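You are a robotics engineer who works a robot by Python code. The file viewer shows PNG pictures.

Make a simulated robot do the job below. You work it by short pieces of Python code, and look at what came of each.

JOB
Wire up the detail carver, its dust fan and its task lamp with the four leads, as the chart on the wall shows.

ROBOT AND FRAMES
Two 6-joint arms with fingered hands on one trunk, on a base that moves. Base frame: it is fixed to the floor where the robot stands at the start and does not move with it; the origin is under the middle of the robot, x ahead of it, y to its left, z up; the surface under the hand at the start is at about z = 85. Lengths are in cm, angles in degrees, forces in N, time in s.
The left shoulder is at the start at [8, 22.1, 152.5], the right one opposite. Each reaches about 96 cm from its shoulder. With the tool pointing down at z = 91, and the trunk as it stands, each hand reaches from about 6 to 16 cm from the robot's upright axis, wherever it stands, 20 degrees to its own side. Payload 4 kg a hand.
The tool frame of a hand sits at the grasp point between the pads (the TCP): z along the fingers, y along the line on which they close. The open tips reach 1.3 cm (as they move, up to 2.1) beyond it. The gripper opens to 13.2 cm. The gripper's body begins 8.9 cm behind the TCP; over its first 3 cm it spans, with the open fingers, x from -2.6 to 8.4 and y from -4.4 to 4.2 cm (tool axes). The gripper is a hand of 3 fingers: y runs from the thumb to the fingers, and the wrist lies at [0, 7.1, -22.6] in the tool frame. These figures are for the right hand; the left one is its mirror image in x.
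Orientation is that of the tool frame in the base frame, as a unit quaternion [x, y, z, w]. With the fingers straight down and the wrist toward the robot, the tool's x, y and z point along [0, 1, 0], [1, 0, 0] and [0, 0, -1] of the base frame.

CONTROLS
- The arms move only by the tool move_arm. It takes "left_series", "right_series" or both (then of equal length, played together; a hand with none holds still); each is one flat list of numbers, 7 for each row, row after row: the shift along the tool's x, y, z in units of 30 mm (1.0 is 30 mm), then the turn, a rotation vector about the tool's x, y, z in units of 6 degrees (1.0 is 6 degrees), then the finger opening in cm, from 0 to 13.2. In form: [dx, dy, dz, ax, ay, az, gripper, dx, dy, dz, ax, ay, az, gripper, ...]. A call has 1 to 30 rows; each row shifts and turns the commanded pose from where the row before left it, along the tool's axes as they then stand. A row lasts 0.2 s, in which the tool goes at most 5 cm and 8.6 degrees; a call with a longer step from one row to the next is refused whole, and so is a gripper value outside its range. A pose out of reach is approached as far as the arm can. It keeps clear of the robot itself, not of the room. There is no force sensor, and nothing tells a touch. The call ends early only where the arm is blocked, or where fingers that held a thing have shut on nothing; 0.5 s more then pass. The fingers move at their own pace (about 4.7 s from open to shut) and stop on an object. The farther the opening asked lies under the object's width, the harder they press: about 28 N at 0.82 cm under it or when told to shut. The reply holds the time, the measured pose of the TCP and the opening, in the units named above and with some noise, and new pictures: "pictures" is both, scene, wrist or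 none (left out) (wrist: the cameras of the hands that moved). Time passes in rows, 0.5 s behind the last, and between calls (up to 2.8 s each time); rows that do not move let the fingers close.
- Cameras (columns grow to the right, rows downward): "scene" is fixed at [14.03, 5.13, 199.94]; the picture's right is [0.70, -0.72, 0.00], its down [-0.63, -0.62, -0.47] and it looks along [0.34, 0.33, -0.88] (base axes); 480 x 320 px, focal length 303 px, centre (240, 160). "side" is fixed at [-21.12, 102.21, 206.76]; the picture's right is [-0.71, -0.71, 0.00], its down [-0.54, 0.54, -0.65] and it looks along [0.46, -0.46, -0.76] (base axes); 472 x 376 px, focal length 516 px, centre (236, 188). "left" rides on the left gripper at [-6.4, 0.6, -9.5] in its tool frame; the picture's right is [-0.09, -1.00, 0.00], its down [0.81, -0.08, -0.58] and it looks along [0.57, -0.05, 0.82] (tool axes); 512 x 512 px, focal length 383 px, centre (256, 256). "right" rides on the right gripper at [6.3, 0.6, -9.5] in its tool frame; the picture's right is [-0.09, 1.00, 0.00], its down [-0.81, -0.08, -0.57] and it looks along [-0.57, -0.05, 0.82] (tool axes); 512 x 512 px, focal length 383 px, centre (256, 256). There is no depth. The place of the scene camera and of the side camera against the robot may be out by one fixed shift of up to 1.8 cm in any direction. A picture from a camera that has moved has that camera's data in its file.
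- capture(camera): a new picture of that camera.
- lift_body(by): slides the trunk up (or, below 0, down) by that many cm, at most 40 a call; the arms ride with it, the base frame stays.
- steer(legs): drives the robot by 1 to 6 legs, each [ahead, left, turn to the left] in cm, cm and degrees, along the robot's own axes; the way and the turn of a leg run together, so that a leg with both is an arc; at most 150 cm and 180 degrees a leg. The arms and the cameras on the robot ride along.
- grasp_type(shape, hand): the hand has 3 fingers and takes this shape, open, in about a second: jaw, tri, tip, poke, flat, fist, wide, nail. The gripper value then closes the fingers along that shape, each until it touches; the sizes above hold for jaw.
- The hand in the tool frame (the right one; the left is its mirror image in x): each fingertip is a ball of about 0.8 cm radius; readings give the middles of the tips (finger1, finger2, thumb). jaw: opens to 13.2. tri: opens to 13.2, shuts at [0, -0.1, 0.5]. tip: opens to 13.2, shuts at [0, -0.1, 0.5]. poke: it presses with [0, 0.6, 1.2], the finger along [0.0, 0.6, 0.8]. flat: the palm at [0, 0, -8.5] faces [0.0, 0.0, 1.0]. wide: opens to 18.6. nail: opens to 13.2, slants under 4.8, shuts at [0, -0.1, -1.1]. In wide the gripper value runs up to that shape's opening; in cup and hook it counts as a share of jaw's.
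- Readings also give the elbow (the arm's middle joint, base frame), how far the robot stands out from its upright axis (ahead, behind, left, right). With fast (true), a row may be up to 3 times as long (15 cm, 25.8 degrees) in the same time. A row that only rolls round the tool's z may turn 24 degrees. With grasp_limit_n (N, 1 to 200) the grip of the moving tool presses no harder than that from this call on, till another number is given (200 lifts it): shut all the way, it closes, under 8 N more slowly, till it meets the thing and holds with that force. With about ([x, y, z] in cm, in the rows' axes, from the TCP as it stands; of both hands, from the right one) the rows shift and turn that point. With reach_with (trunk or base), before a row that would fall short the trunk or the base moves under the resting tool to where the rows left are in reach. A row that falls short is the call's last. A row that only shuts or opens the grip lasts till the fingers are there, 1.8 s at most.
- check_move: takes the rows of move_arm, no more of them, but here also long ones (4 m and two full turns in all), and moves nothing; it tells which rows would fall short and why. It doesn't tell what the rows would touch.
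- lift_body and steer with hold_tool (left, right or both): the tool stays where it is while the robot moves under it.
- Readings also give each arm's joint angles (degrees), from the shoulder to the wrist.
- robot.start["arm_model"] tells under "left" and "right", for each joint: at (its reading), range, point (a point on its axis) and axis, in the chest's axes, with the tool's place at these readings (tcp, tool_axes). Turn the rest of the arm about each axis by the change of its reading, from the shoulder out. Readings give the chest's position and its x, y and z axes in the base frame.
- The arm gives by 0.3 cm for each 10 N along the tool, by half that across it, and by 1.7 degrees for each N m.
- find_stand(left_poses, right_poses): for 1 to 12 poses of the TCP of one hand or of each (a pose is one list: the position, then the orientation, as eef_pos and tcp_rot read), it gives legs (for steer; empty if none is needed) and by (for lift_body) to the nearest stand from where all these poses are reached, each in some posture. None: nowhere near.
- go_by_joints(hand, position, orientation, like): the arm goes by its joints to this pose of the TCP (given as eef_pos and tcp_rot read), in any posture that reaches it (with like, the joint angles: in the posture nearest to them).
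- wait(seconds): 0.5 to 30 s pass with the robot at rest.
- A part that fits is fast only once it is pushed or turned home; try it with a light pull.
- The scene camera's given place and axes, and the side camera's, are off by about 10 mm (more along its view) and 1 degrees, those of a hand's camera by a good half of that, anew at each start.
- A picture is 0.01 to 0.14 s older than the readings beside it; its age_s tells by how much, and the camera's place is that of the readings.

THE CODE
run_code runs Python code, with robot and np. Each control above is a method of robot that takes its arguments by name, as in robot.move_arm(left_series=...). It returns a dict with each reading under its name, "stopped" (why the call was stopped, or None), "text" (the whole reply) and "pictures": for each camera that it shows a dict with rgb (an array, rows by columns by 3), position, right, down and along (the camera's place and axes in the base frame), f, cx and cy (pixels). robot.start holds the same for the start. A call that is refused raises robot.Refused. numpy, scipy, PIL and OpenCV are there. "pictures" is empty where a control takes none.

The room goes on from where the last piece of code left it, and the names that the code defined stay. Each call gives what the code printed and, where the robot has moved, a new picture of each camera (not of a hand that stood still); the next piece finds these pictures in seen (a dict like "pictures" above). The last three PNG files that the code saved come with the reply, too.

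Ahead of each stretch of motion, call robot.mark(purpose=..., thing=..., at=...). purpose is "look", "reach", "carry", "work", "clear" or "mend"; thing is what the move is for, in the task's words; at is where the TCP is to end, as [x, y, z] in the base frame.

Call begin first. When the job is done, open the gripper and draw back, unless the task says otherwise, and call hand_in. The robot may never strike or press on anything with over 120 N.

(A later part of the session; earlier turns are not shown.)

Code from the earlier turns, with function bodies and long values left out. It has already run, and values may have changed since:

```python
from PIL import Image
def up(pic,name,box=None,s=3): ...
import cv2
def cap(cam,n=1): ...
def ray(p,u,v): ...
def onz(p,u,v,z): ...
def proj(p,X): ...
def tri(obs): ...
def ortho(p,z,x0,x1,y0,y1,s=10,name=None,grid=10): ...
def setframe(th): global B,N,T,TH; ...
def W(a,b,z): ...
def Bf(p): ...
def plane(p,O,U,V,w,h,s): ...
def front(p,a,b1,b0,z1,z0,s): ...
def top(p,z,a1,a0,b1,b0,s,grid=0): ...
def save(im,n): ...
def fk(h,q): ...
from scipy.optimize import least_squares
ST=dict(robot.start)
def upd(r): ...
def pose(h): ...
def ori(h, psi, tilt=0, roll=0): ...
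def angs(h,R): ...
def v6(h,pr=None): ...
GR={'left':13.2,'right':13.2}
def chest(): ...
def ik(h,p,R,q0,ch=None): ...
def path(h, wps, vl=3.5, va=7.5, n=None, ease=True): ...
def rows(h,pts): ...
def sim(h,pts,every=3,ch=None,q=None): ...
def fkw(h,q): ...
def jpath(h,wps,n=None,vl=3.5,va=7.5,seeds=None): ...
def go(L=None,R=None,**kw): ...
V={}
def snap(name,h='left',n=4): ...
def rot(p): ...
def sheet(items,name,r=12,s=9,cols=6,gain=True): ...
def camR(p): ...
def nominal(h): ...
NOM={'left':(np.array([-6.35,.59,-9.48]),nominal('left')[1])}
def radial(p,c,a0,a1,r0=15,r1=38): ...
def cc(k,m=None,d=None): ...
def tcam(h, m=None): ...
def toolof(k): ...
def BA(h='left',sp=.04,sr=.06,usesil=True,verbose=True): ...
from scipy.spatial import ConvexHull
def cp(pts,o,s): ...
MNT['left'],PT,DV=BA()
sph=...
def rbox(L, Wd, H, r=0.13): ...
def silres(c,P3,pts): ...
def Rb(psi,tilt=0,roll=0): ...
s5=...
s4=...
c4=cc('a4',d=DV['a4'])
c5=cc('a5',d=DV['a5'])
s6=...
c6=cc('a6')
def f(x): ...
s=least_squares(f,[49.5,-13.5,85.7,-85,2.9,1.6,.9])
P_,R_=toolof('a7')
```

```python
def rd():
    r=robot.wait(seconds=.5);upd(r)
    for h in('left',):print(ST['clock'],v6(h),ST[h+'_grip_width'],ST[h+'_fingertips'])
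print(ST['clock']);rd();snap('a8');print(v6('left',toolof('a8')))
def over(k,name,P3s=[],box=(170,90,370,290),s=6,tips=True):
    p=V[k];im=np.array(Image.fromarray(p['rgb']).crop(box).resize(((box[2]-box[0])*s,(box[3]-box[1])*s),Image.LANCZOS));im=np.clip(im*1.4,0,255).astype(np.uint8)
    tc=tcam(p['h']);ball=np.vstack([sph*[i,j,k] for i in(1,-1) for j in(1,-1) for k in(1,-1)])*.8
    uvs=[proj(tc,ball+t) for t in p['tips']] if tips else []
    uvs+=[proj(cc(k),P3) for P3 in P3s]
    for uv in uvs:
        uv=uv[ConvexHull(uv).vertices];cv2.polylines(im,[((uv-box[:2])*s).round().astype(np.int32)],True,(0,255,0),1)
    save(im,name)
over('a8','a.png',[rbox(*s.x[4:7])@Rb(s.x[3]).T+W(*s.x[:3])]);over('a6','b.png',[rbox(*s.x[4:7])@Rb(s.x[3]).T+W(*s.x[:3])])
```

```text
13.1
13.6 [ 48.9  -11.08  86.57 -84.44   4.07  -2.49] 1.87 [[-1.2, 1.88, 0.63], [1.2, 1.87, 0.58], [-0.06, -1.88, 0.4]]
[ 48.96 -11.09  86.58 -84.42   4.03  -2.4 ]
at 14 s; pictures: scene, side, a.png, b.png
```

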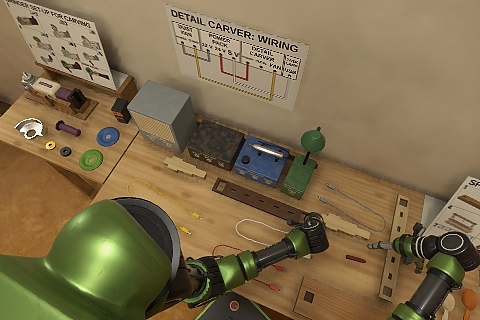

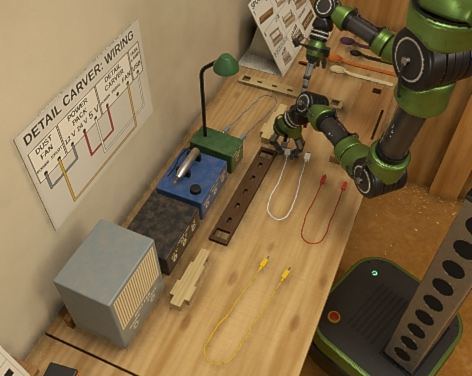

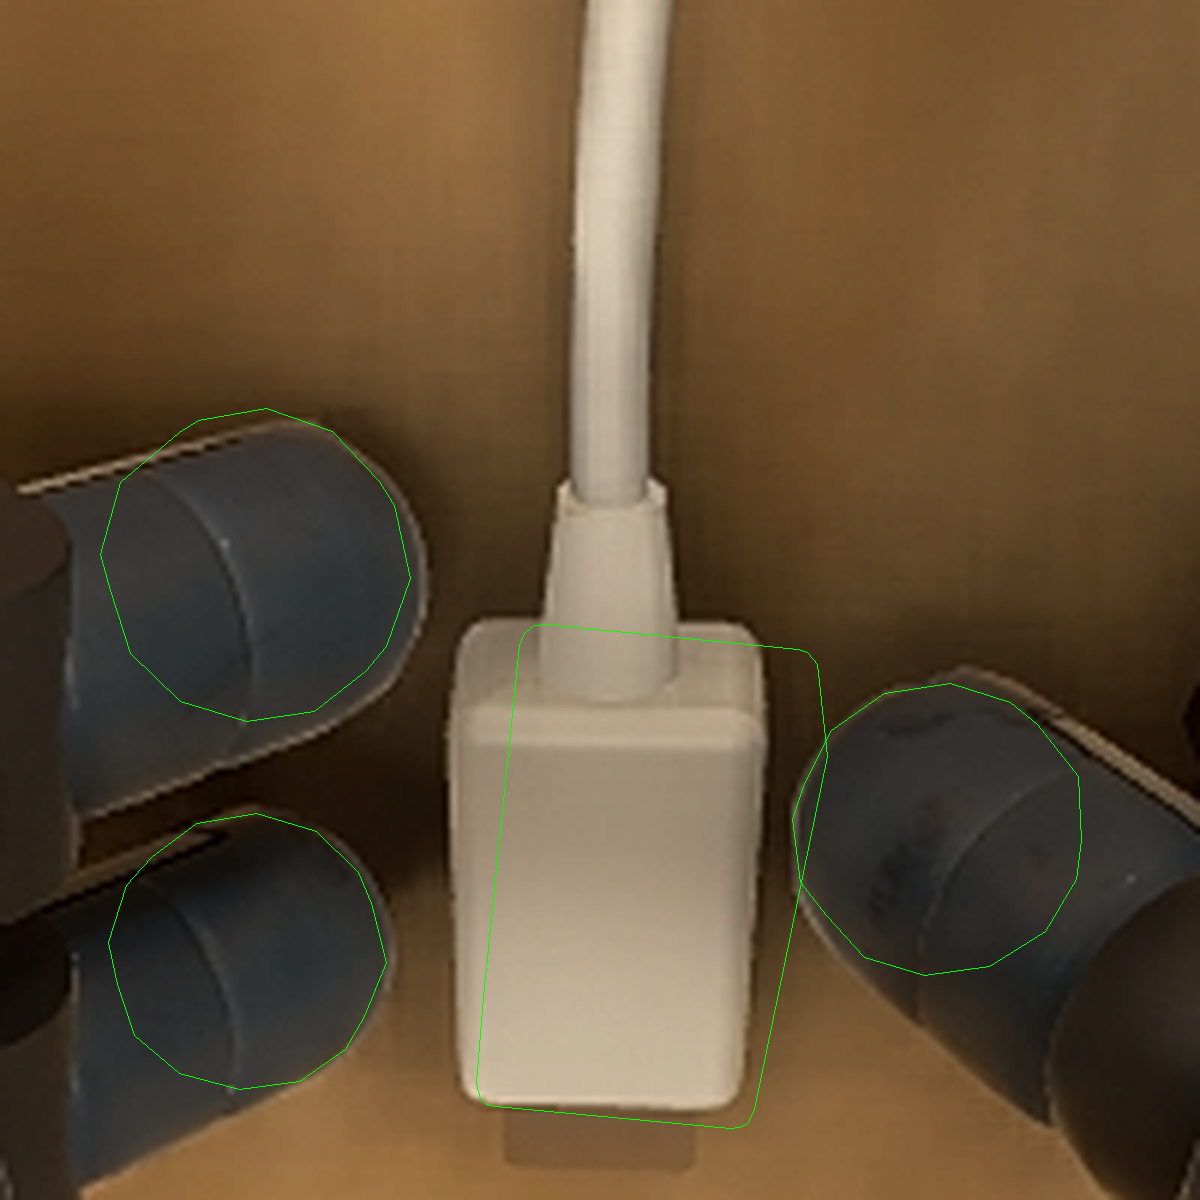

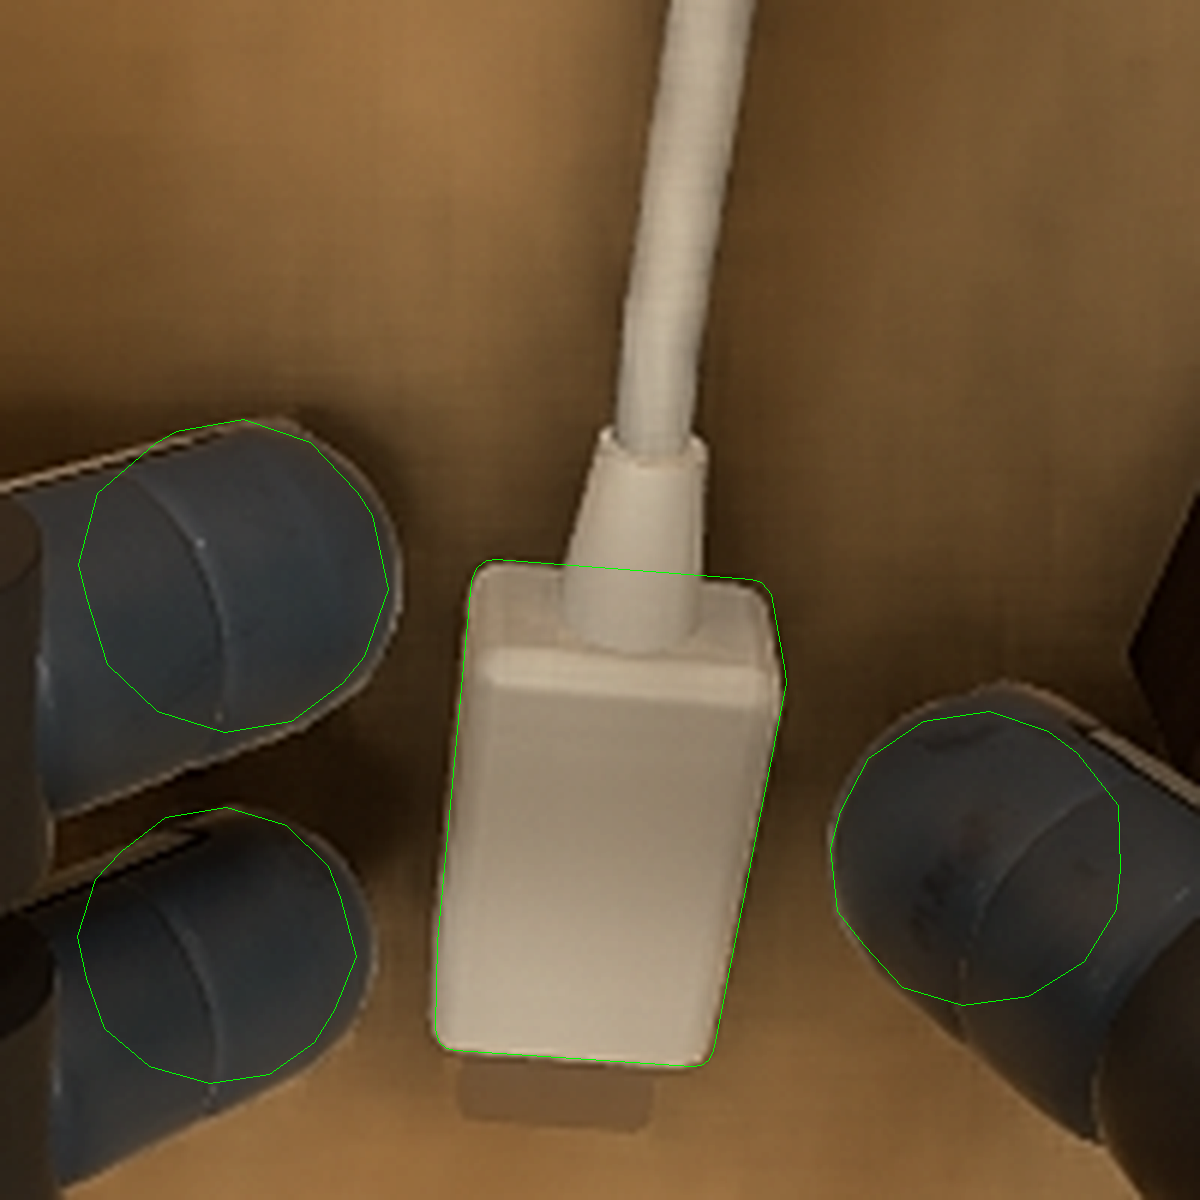

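```python
x=[49.25,-11.08,86.48,-84.4,4,-3]
go([x+[2.1],x+[0],x+[0],x+[0]],grasp_limit_n=20);snap('a9')
print(v6('left',toolof('a9')));over('a9','a.png')
```

```text
left cmd [ 49.25 -11.08  86.48 -84.4    4.    -3.  ] meas [ 49.21 -11.26  86.48 -84.34   4.03  -2.65] grip 1.07 q [ -23.8    1.6   85.2  -29.7  -61.9 -119.2] 
  tips [[-1.15, 1.02, 0.45], [1.15, 1.32, 0.52], [0.04, -1.46, 0.26]]
[ 49.24 -11.23  86.55 -84.35   4.11  -2.67]
at 15 s; pictures: scene, left, side, a.png
```

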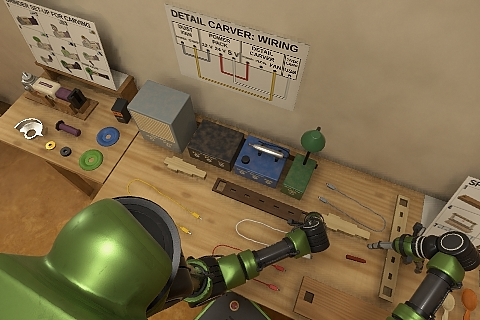

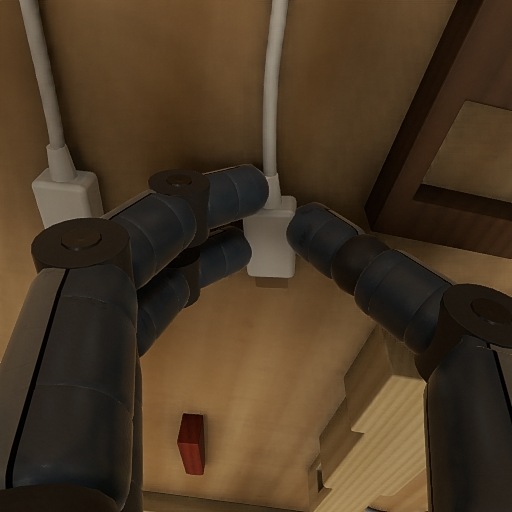

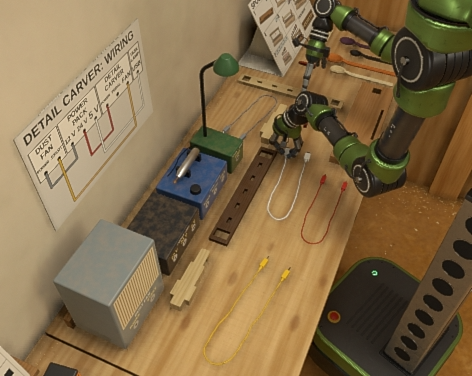

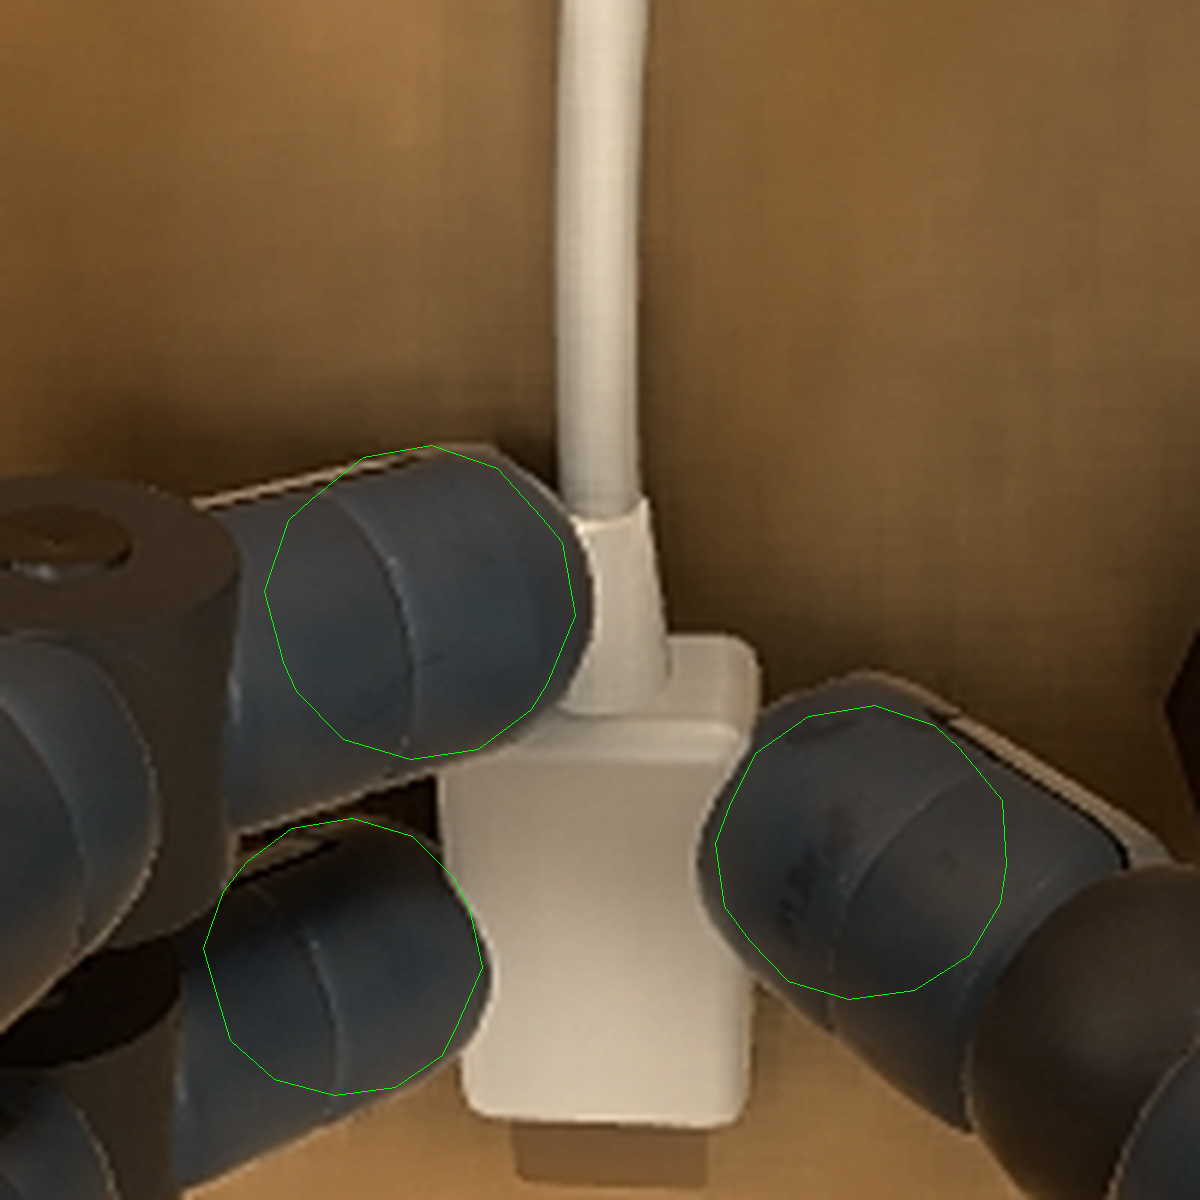

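```python
robot.mark(purpose='carry',thing='white lead to the power pack 5 V socket',at=W(59,29.6,90).round(1).tolist())
go([[49.25,-11.08+db,86.48+dz,-84.4,4,-3,0] for db,dz in[(0,.5),(0,1.3),(.2,2.3),(.7,3.4),(1.2,4.2)]]);snap('b1')
print(v6('left',toolof('b1')));over('b1','a.png')
```

```text
left cmd [ 49.25  -9.88  90.68 -84.4    4.    -3.  ] meas [ 48.95 -10.09  90.64 -84.34   4.19  -2.69] grip 0.0 q [ -22.7   -0.5   94.4  -27.7  -67.7 -124. ] 
  tips [[-1.21, 0.42, 0.45], [1.17, 0.36, 0.49], [-0.01, -0.57, 0.3]]
STOP stopped in row 5 (left hand): the held thing left the tool; the commanded pose is now the measured one clock: 16.8
left_eef_pos: [49.21, 8.72, 90.64]
left_tcp_rot: [0.853, -0.52, 0.019, 0.039]
left_grip_width: 0.0
left_shape: jaw
left_fingertips: [[-1.21, 0.42, 0.45], [1.17, 0.36, 0.49], [-0.01, -0.57, 0.3]]
left_joint angles: [-22.7, -0.5, 0.0, 94.4, -27.7, -67.7, -124.0]
left_elbow: [11.3, 20.75, 114.98]
right_eef_pos: [59.96, -16.15, 97.9]
right_tcp_rot: [0.989, 0.145, 0.007, 0.034]
right_grip_width: 13.2
right_shape: jaw
right_fingertips: [[1.2, 7.38, 0.47], [-1.19, 7.4, 0.52], [-0.02, -7.52, 0.38]]
right_joint angles: [-0.6, 24.3, 0.0, 74.0, 36.1, -105.9, 81.6]
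right_elbow: [26.89, -21.89, 119.83]
left joints allow a turn about the tool's z of: [30.0, -80.0]
trunk travel left (down, up): [-77.8, 6.2]
robot x, y, heading: [0.01, -0.14, 0.1]
stands out: [68.8, 29.0, 31.4, 29.4]
chest position: [0.33, -0.12, 152.56]
chest axes: [[1.0, 0.0, -0.0024], [0.0, 1.0, 0.0002], [0.0024, -0.0002, 1.0]]
stopped in row 5 (left hand): the held thing left the tool; the commanded pose is now the measured one
[ 49.12  -9.99  90.59 -84.3    4.15  -2.55]
at 17 s; pictures: scene, left, side, a.png
```

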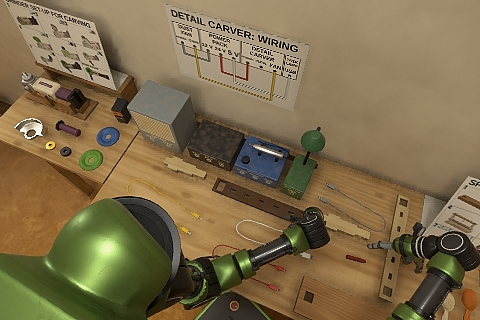

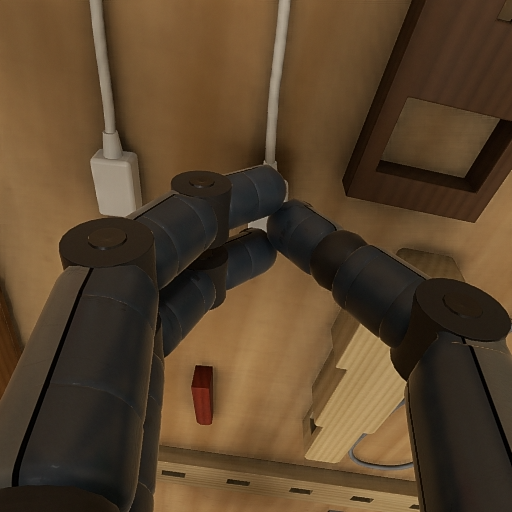

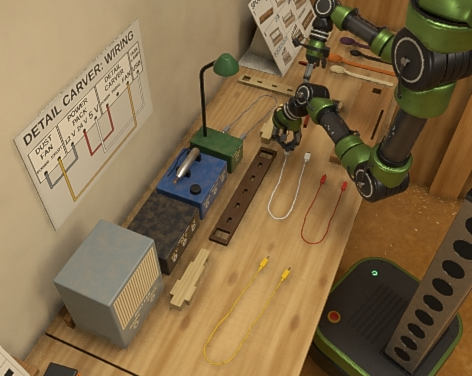

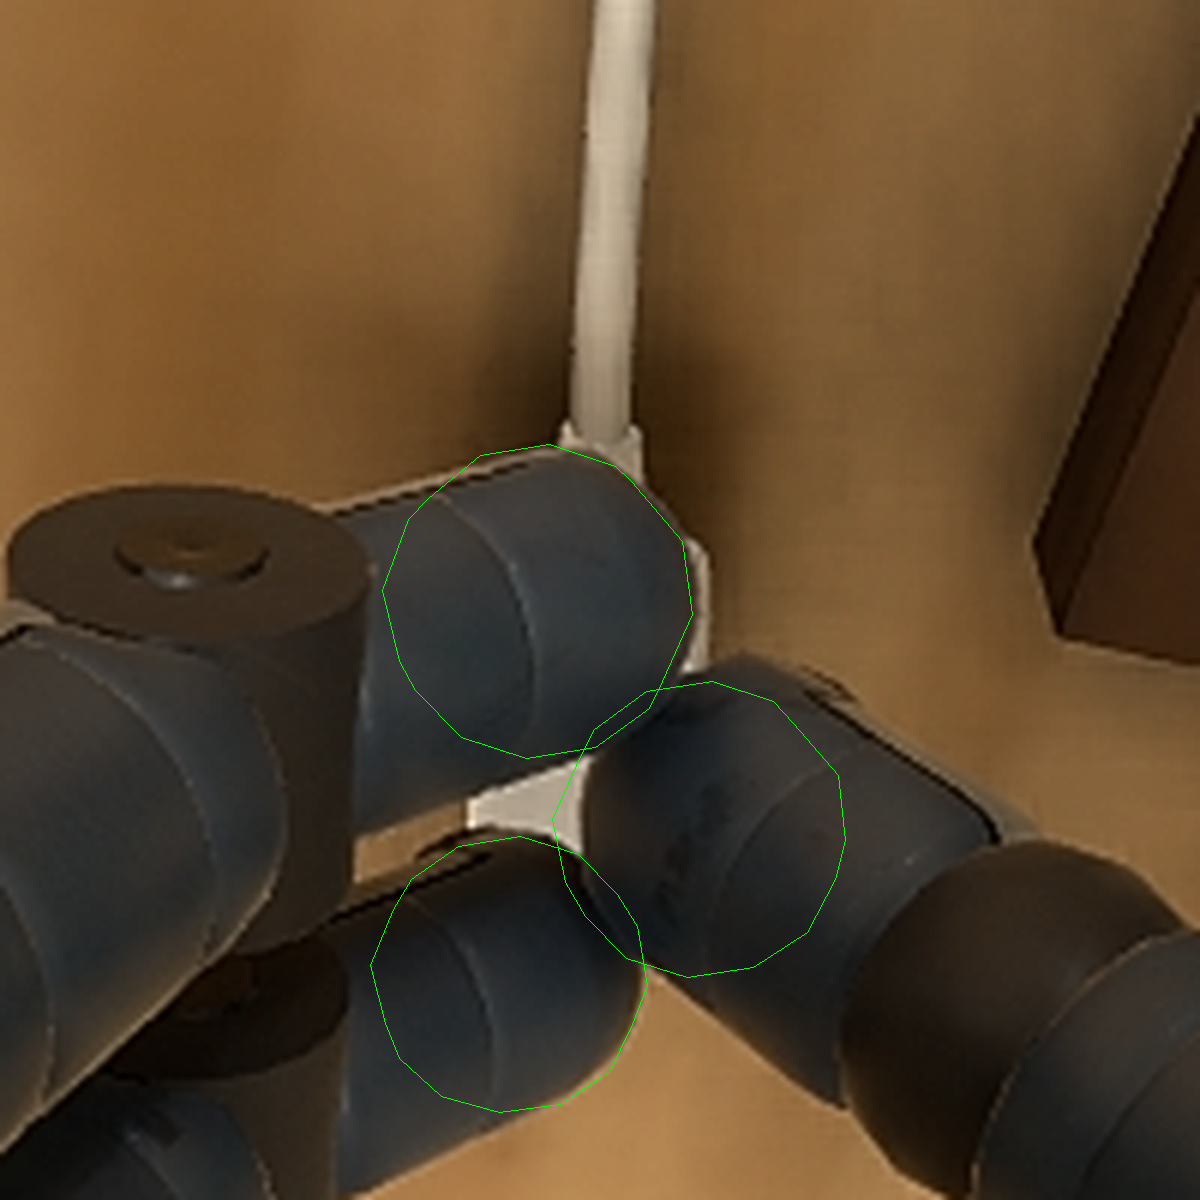

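```python
robot.mark(purpose='mend',thing='white lead, first plug: grip anew, lower',at=W(49.1,-11.2,86.1).round(1).tolist())
go([[49.1,-10.4,90.0,-83,3.5,-3,2.8],[49.1,-10.8,89.2,-82,3,-3,2.8],[49.1,-11.1,88.5,-81,2,-3,2.8],[49.1,-11.2,88.1,-81,2,-3,2.8]]);snap('b2')
print(v6('left',toolof('b2')));over('b2','a.png')
```

```text
left cmd [ 49.1 -11.2  88.1 -81.    2.   -3. ] meas [ 49.3  -11.08  88.2  -81.15   1.7   -2.99] grip 2.81 q [ -24.7    2.6   86.8  -31.4  -68.1 -117.7] 
  tips [[-1.23, 2.23, 0.47], [1.25, 2.18, 0.46], [-0.03, -2.18, 0.37]]
[ 49.19 -11.13  87.98 -81.08   1.63  -2.93]
at 18 s; pictures: scene, left, side, a.png
```

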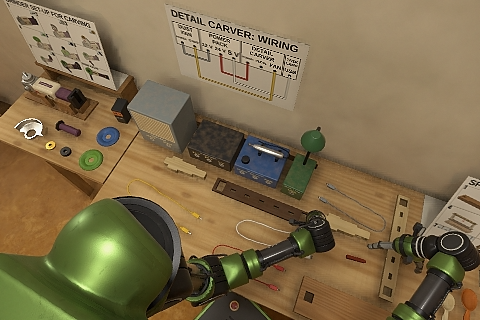

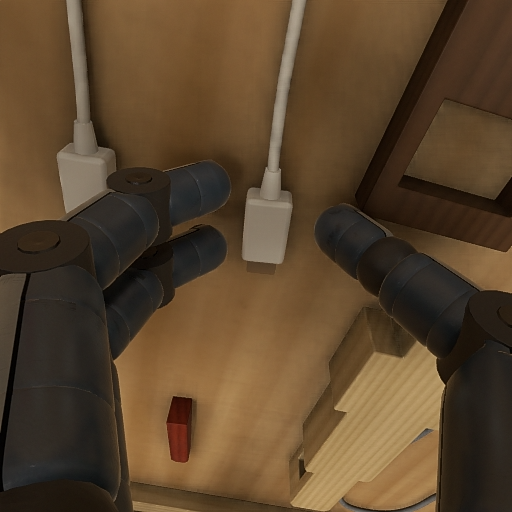

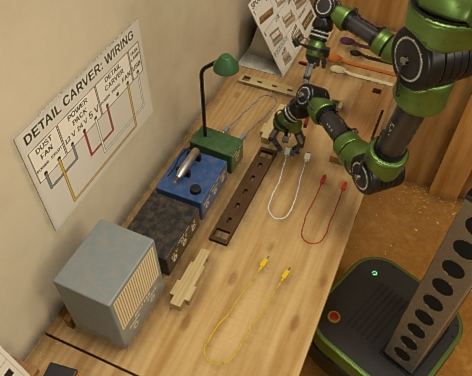

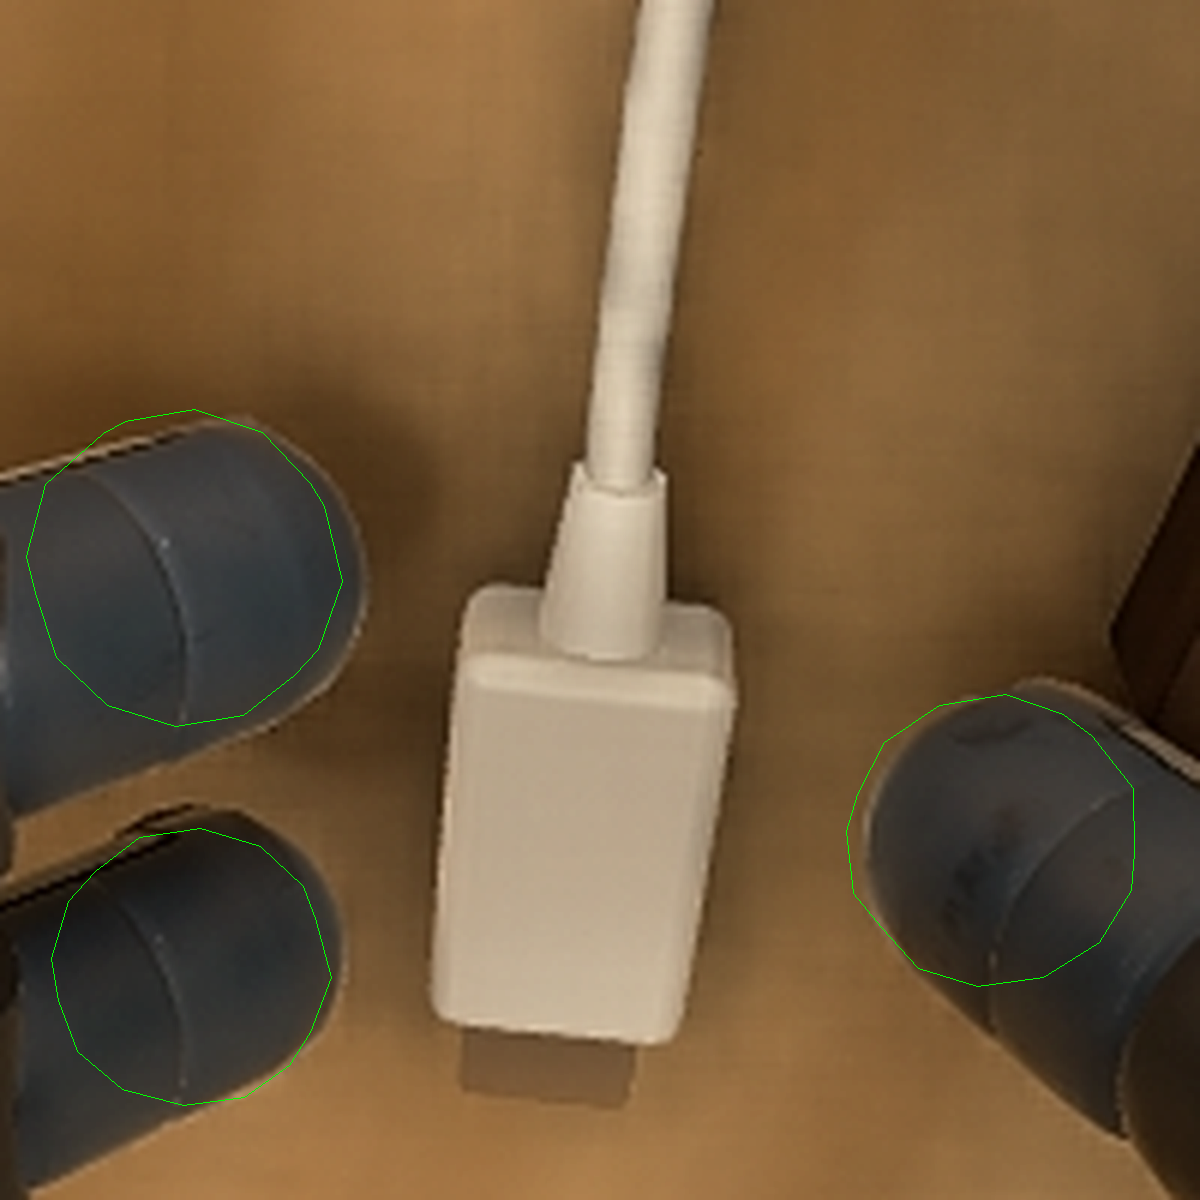

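```python
DIM={'white':(2.8,1.66,1.1)}
def fit_table(k,pts,x0,dim,zc):
    c=cc(k)
    def f(x): return silres(c,rbox(*dim)@Rb(x[2]).T+W(x[0],x[1],zc),pts)
    s=least_squares(f,x0);print('plug',s.x,'res',s.fun.round(1));return s.x
sb2=cp([(457,690),(445,840),(432,990),(460,1027),(650,1044),(686,1010),(712,850),(735,705),(505,585),(700,604),(466,610),(731,635)],(170,90),6)
pw=fit_table('b2',sb2,[49.5,-13.7,-81],DIM['white'],85.84)
print(proj(cc('b2'),PT['dpNRb']),cp((1110,632),(170,90),6))
```

```text
plug [ 49.57 -13.7  -80.82] res [-0.4 -0.3 -0.  -0.6 -0.8 -0.1 -0.1 -0.2 -0.5 -0.5 -0.3 -0.6]
[354.87 194.86] [355.   195.33]
at 18 s; pictures: none, as the robot has not moved
```

```python
def both(k): return (v6(V[k]['h'],toolof(k))+v6(V[k]['h'],V[k]['pose']))/2
for i,z in enumerate([86.45,86.1,85.75,85.45]):
    go(path('left',[[49.22,-11.75,z,-86,1,-3,2.8]],vl=1.7));snap(f'b3{i}');m=both(f'b3{i}');print('   avg',m,m[2]-z)
    if m[2]-z>.33: break
last=f'b3{i}';over(last,'a.png',[rbox(*DIM['white'])@Rb(pw[2]).T+W(pw[0],pw[1],85.84)])
```

```text
left cmd [ 49.22 -11.75  86.45 -86.     1.    -3.  ] meas [ 49.33 -11.72  86.65 -85.75   0.86  -3.11] grip 2.8 q [ -24.9    3.9   82.8  -30.6  -64.1 -120.7] 
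  tips [[-1.23, 2.23, 0.47], [1.25, 2.18, 0.46], [0.03, -2.2, 0.41]]
   avg [ 49.38 -11.77  86.58 -85.74   0.95  -3.09] 0.1345573355208245
left cmd [ 49.22 -11.75  86.1  -86.     1.    -3.  ] meas [ 49.3  -11.72  86.51 -86.26   0.89  -2.69] grip 2.77 q [ -25.     3.9   82.5  -31.1  -63.5 -120.6] 
  tips [[-1.23, 2.23, 0.47], [1.25, 2.18, 0.46], [0.03, -2.2, 0.41]]
   avg [ 49.4  -11.71  86.51 -86.21   0.92  -2.63] 0.4095206777251832
at 20 s; pictures: scene, left, side, a.png
```

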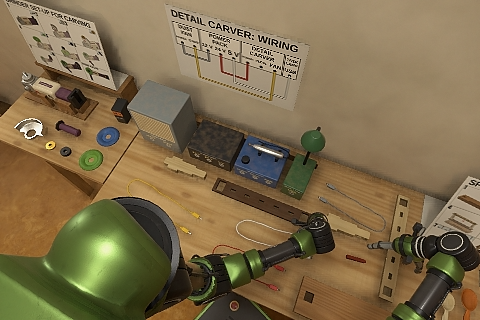

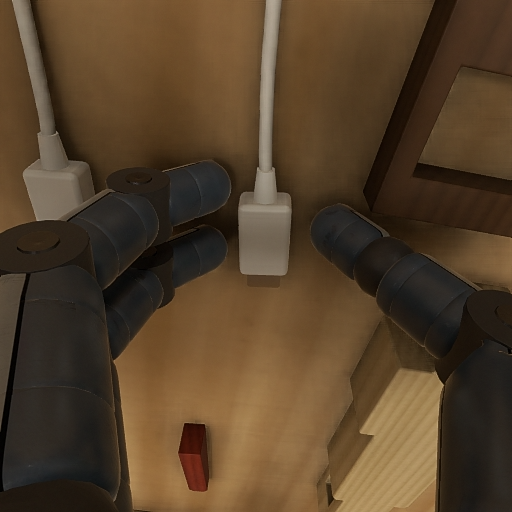

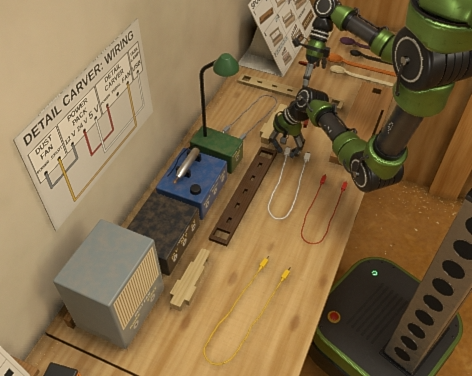

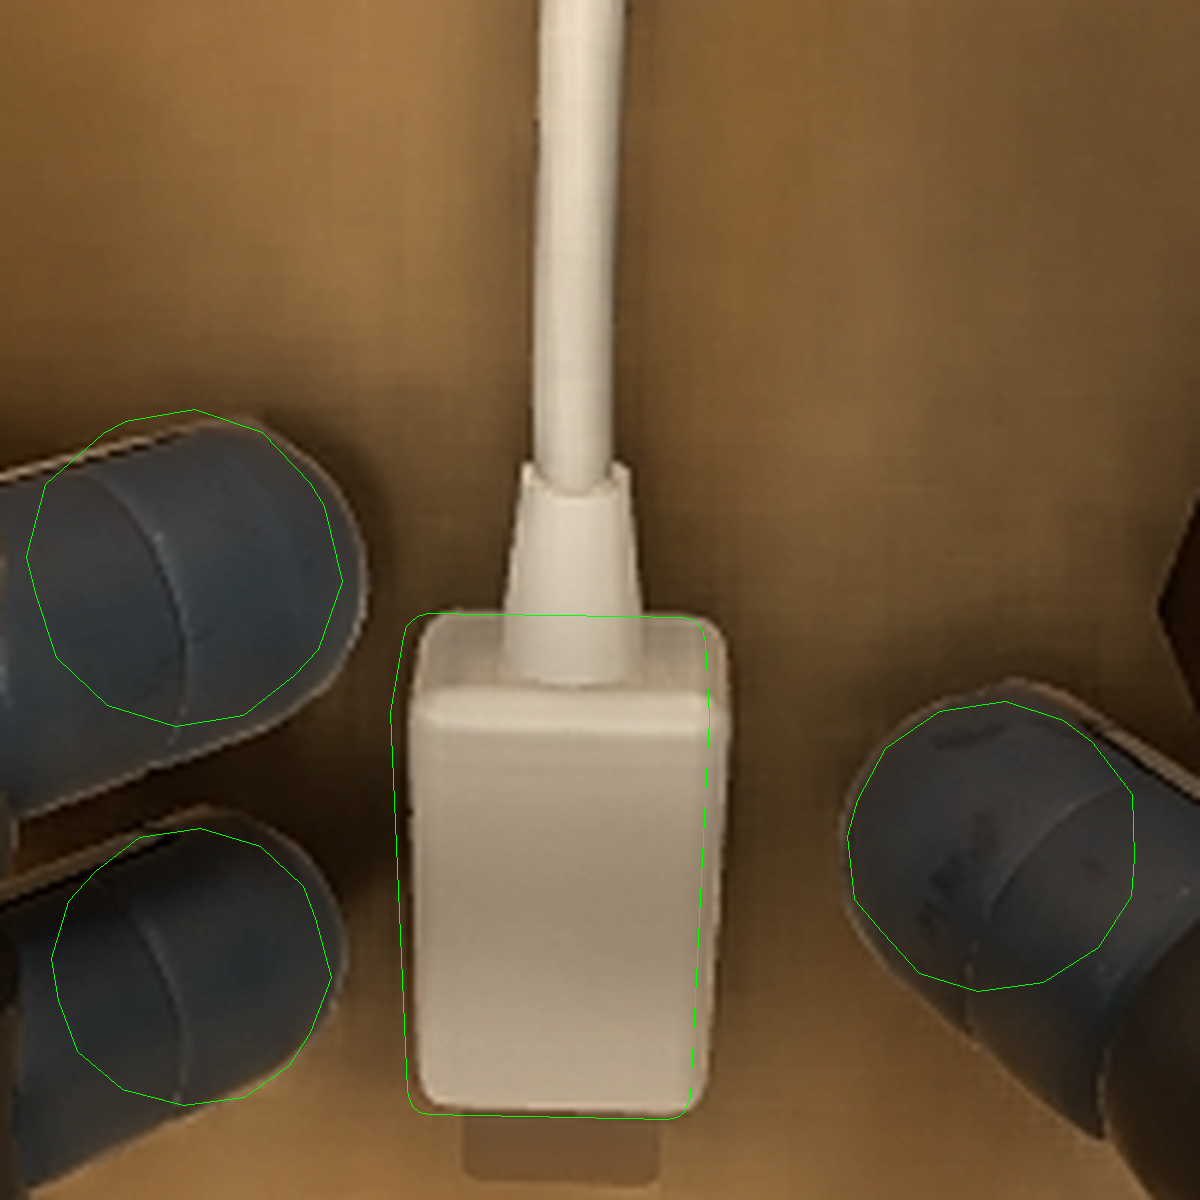

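```python
go(path('left',[[48.9,-11.5,90,-84,0,0,2.8]],vl=2))
r=robot.grasp_type(shape='nail',hand='left');upd(r);print(r['text'])
GR['left']=ST['left_grip_width']
snap('b4')
go([[48.9,-11.7,89.7,-83,0,0,2.8],[49,-11.9,89.4,-82,0,0,2.8],[49.1,-12.1,89.2,-81,0,0,2.8],[49.1,-12.1,89.2,-81,0,0,2.8]]);snap('b5')
over('b5','a.png',box=(60,90,460,390),s=3)
```

```text
left cmd [ 48.9 -11.5  90.  -84.   -0.    0. ] meas [ 48.91 -11.45  90.   -84.12   0.1    0.06] grip 2.79 q [ -26.9    2.    90.   -34.   -69.6 -119.8] 
  tips [[-1.23, 2.23, 0.47], [1.25, 2.18, 0.46], [0.01, -2.29, 0.37]]
clock: 21.7
left_eef_pos: [49.65, 7.43, 90.03]
left_tcp_rot: [0.855, -0.518, 0.0, 0.0]
left_grip_width: 13.13
left_shape: nail
left_fingertips: [[-1.14, 7.08, 0.52], [1.22, 7.13, 0.61], [0.02, -7.34, 0.45]]
left_joint angles: [-27.0, 2.0, 0.0, 90.1, -33.9, -69.7, -119.8]
left_elbow: [12.76, 19.91, 115.12]
right_eef_pos: [59.97, -16.15, 97.89]
right_tcp_rot: [0.989, 0.145, 0.007, 0.032]
right_grip_width: 13.2
right_shape: jaw
right_fingertips: [[1.2, 7.38, 0.47], [-1.19, 7.4, 0.52], [-0.02, -7.52, 0.38]]
right_joint angles: [-0.6, 24.3, 0.0, 74.0, 36.1, -105.9, 81.6]
right_elbow: [26.73, -21.89, 120.22]
trunk travel left (down, up): [-77.8, 6.2]
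robot x, y, heading: [0.01, -0.14, 0.1]
stands out: [68.8, 29.0, 31.7, 29.4]
chest position: [0.34, -0.12, 152.58]
chest axes: [[1.0, 0.0, -0.0025], [0.0, 1.0, 0.0003], [0.0025, -0.0003, 1.0]]
left cmd [ 49.1 -12.1  89.2 -81.   -0.    0. ] meas [ 49.12 -12.09  89.2  -81.03  -0.23   0.4 ] grip 4.5 q [ -27.7    3.6   86.9  -35.9  -70.6 -115.4] 
  tips [[-1.23, 2.95, -1.0], [1.19, 2.95, -1.04], [0.05, -3.27, -1.09]]
at 23 s; pictures: scene, left, side, a.png
```

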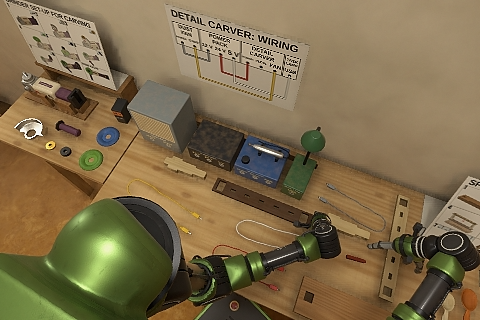

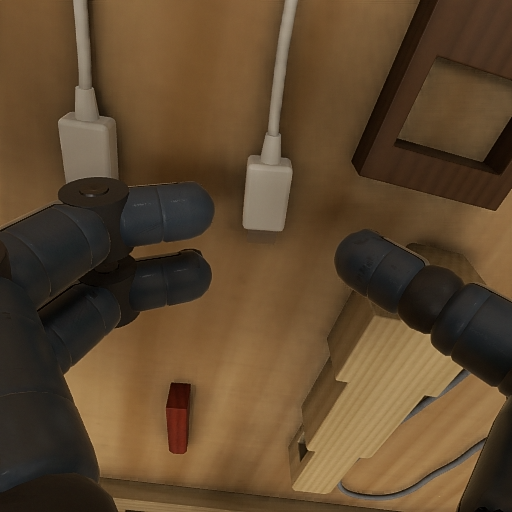

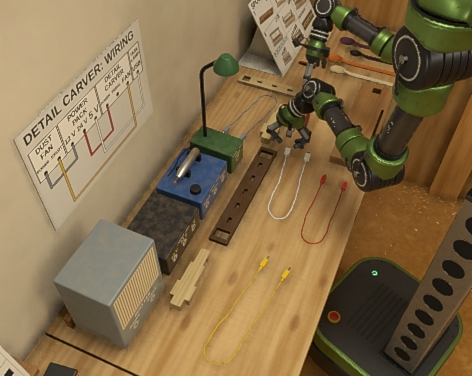

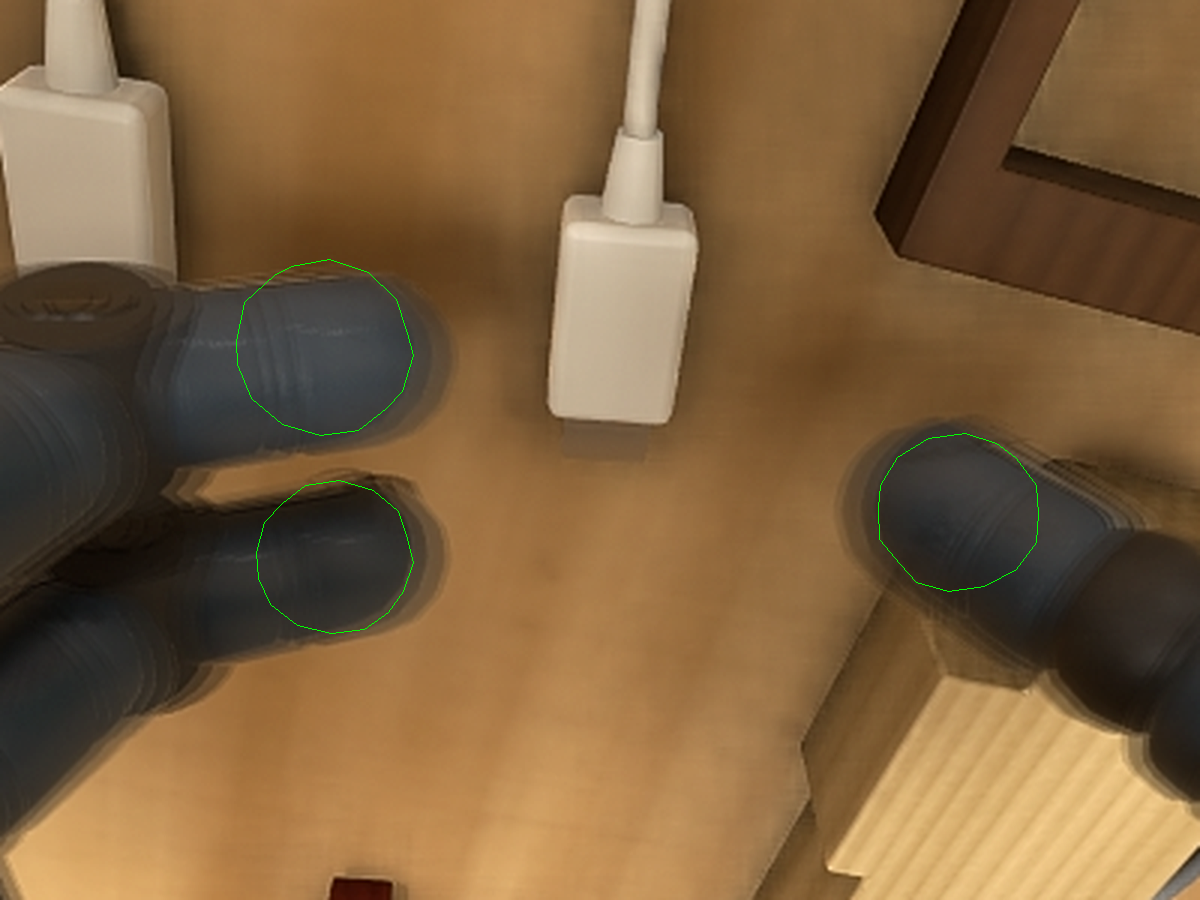

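```python
def cap(cam,n=3):
    ps=[robot.capture(camera=cam)['pictures'][cam] for i in range(n)]
    ref=cv2.GaussianBlur(ps[-1]['rgb'],(0,0),1).astype(float)
    ok=[q for q in ps if np.percentile(np.abs(cv2.GaussianBlur(q['rgb'],(0,0),1)-ref),99.9)<8]
    p=dict(ps[-1]); p['rgb']=np.clip(np.mean([q['rgb'].astype(float) for q in ok],0),0,255).astype(np.uint8)
    u={tuple(q['position']):q for q in ok}
    for k in('position','right','down','along'): p[k]=np.mean([q[k] for q in u.values()],0)
    p['n']=(len(ok),len(u));return p
snap('b5');print(V['b5']['n'],v6('left',toolof('b5')))
up(V['b5'],'a.png',None,2.5)
for o in [[('a4',872/2.5,845/2.5),('b5',60+943/3,90+678/3)],[('a4',853/2.5,759/2.5),('b2',366,308)],[('a4',778/2.5,897/2.5),('b5',60+803/3+8,90+748/3+14)]]:
    X,e=tri([(cc(k),u,v) for k,u,v in o]);print(Bf(X),e)
```

```text
(3, 1) [ 49.3  -11.95  89.13 -80.93  -0.22   0.31]
[ 63.53 -25.33  76.55] [[-8.8, -2.8], [11.1, 2.6]]
[ 38.44  10.96 114.44] [[15.5, -21.8], [-11.0, 15.8]]
[ 65.14 -36.65  70.86] [[-4.2, -1.6], [5.1, 1.7]]
at 23 s; pictures: a.png
```

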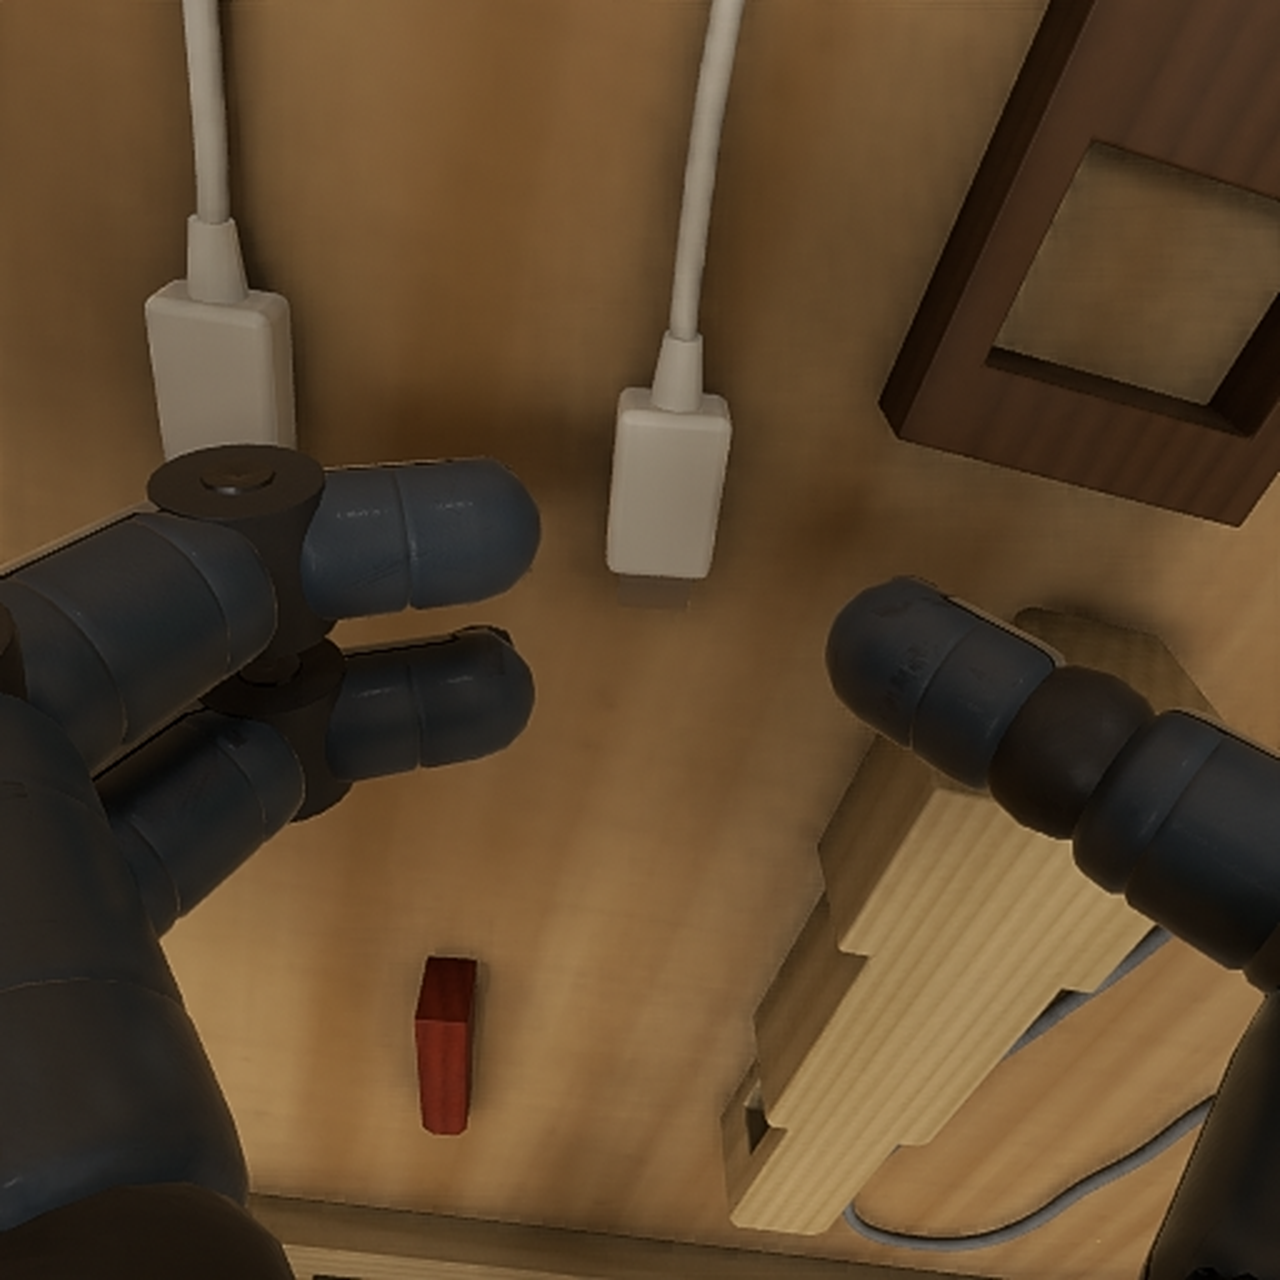

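```python
print(Bf(onz(cc('b5'),1020/2.5,610/2.5,85.3)))
tc=tcam('left');rows_=[]
for k in['a0','b4','a1','a2','a3','a4','a5','a6','a8','b2']:
    for i in range(3):
        t=V[k]['tips'][i];c=proj(tc,t);rr=.8*383/((t-tc['position'])@tc['along'])*np.sqrt(1+((c[0]-256)/383)**2)
        e=radial(V[k],c,*((-10,30) if i<2 else(150,190)),rr-7,rr+8)
        u=e[:,0].max() if i<2 else e[:,0].min()
        tt=NOM['left'][1].T@(t-NOM['left'][0]);rows_.append((k,i,tt,u))
        print(k,i,tt,round(u,1),round(u-(c[0]+(rr if i<2 else -rr)),1))
```

```text
[ 56.25 -13.35  85.3 ]
a0 0 [-7.19 -2.07 10.73] 58.7 -1.6
a0 1 [-7.46 -0.09 12.11] 72.8 -0.5
a0 2 [ 7.52  0.11 12.14] 464.8 1.2
b4 0 [-6.94 -1.99 10.82] 76.6 6.8
b4 1 [-7.2  -0.12 12.25] 89.0 6.6
b4 2 [ 7.31  0.08 12.19] 450.1 -7.0
a1 0 [-4.14 -1.77 10.88] 161.7 0.9
a1 1 [-4.4   0.09 12.26] 168.0 4.6
a1 2 [ 4.4  -0.11 11.99] 376.0 1.1
a2 0 [-3.68 -1.76 10.89] 173.8 -1.9
a2 1 [-3.9   0.17 12.32] 176.6 -1.7
a2 2 [ 4.02 -0.18 11.98] 364.0 -0.0
a3 0 [-3.21 -1.82 11.03] 194.7 3.0
a3 1 [-3.4   0.15 12.41] 194.0 0.8
a3 2 [ 3.38 -0.22 11.94] 346.7 1.2
a4 0 [-2.74 -1.72 11.02] 206.0 -0.6
a4 1 [-2.93  0.26 12.34] 204.9 -1.5
a4 2 [ 3.   -0.21 11.89] 335.2 0.7
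a5 0 [-2.31 -1.67 11.09] 222.8 2.0
a5 1 [-2.57  0.21 12.41] 220.2 3.2
a5 2 [ 2.55 -0.34 11.9 ] 320.1 -0.9
a6 0 [-1.87 -1.66 11.14] 235.8 0.8
a6 1 [-2.14  0.24 12.51] 231.8 2.3
a6 2 [ 2.08 -0.2  11.73] 309.1 1.6
a8 0 [-1.75 -1.71 11.15] 239.8 1.2
a8 1 [-1.96  0.27 12.49] 234.8 0.2
a8 2 [ 1.89 -0.37 11.81] 296.0 -5.4
b2 0 [-2.1  -1.67 10.99] 229.9 2.7
b2 1 [-2.28  0.36 12.4 ] 226.8 1.4
b2 2 [ 2.18 -0.3  11.82] 314.3 4.0
at 23 s; pictures: none, as the robot has not moved
```

```python
go(path('left',[[49.1,-11.55,86.2,-87.5,0,0,2.8],[49.1,-11.58,84.72,-88,0,0,2.8]],vl=1.6));snap('b6');print(both('b6'))
over('b6','a.png',[rbox(*DIM['white'])@Rb(pw[2]).T+W(pw[0],pw[1],85.84)],box=(150,130,390,330),s=5)
```

```text
left cmd [ 49.1  -11.58  84.72 -88.    -0.     0.  ] meas [ 49.16 -11.63  84.88 -88.03  -0.03   0.25] grip 2.74 q [ -26.4    3.    80.3  -35.   -59.9 -118.3] 
  tips [[-1.16, 2.26, -1.13], [1.18, 2.25, -1.1], [0.03, -2.33, -1.23]]
[ 49.19 -11.53  84.85 -87.96  -0.03   0.3 ]
at 25 s; pictures: scene, left, side, a.png
```

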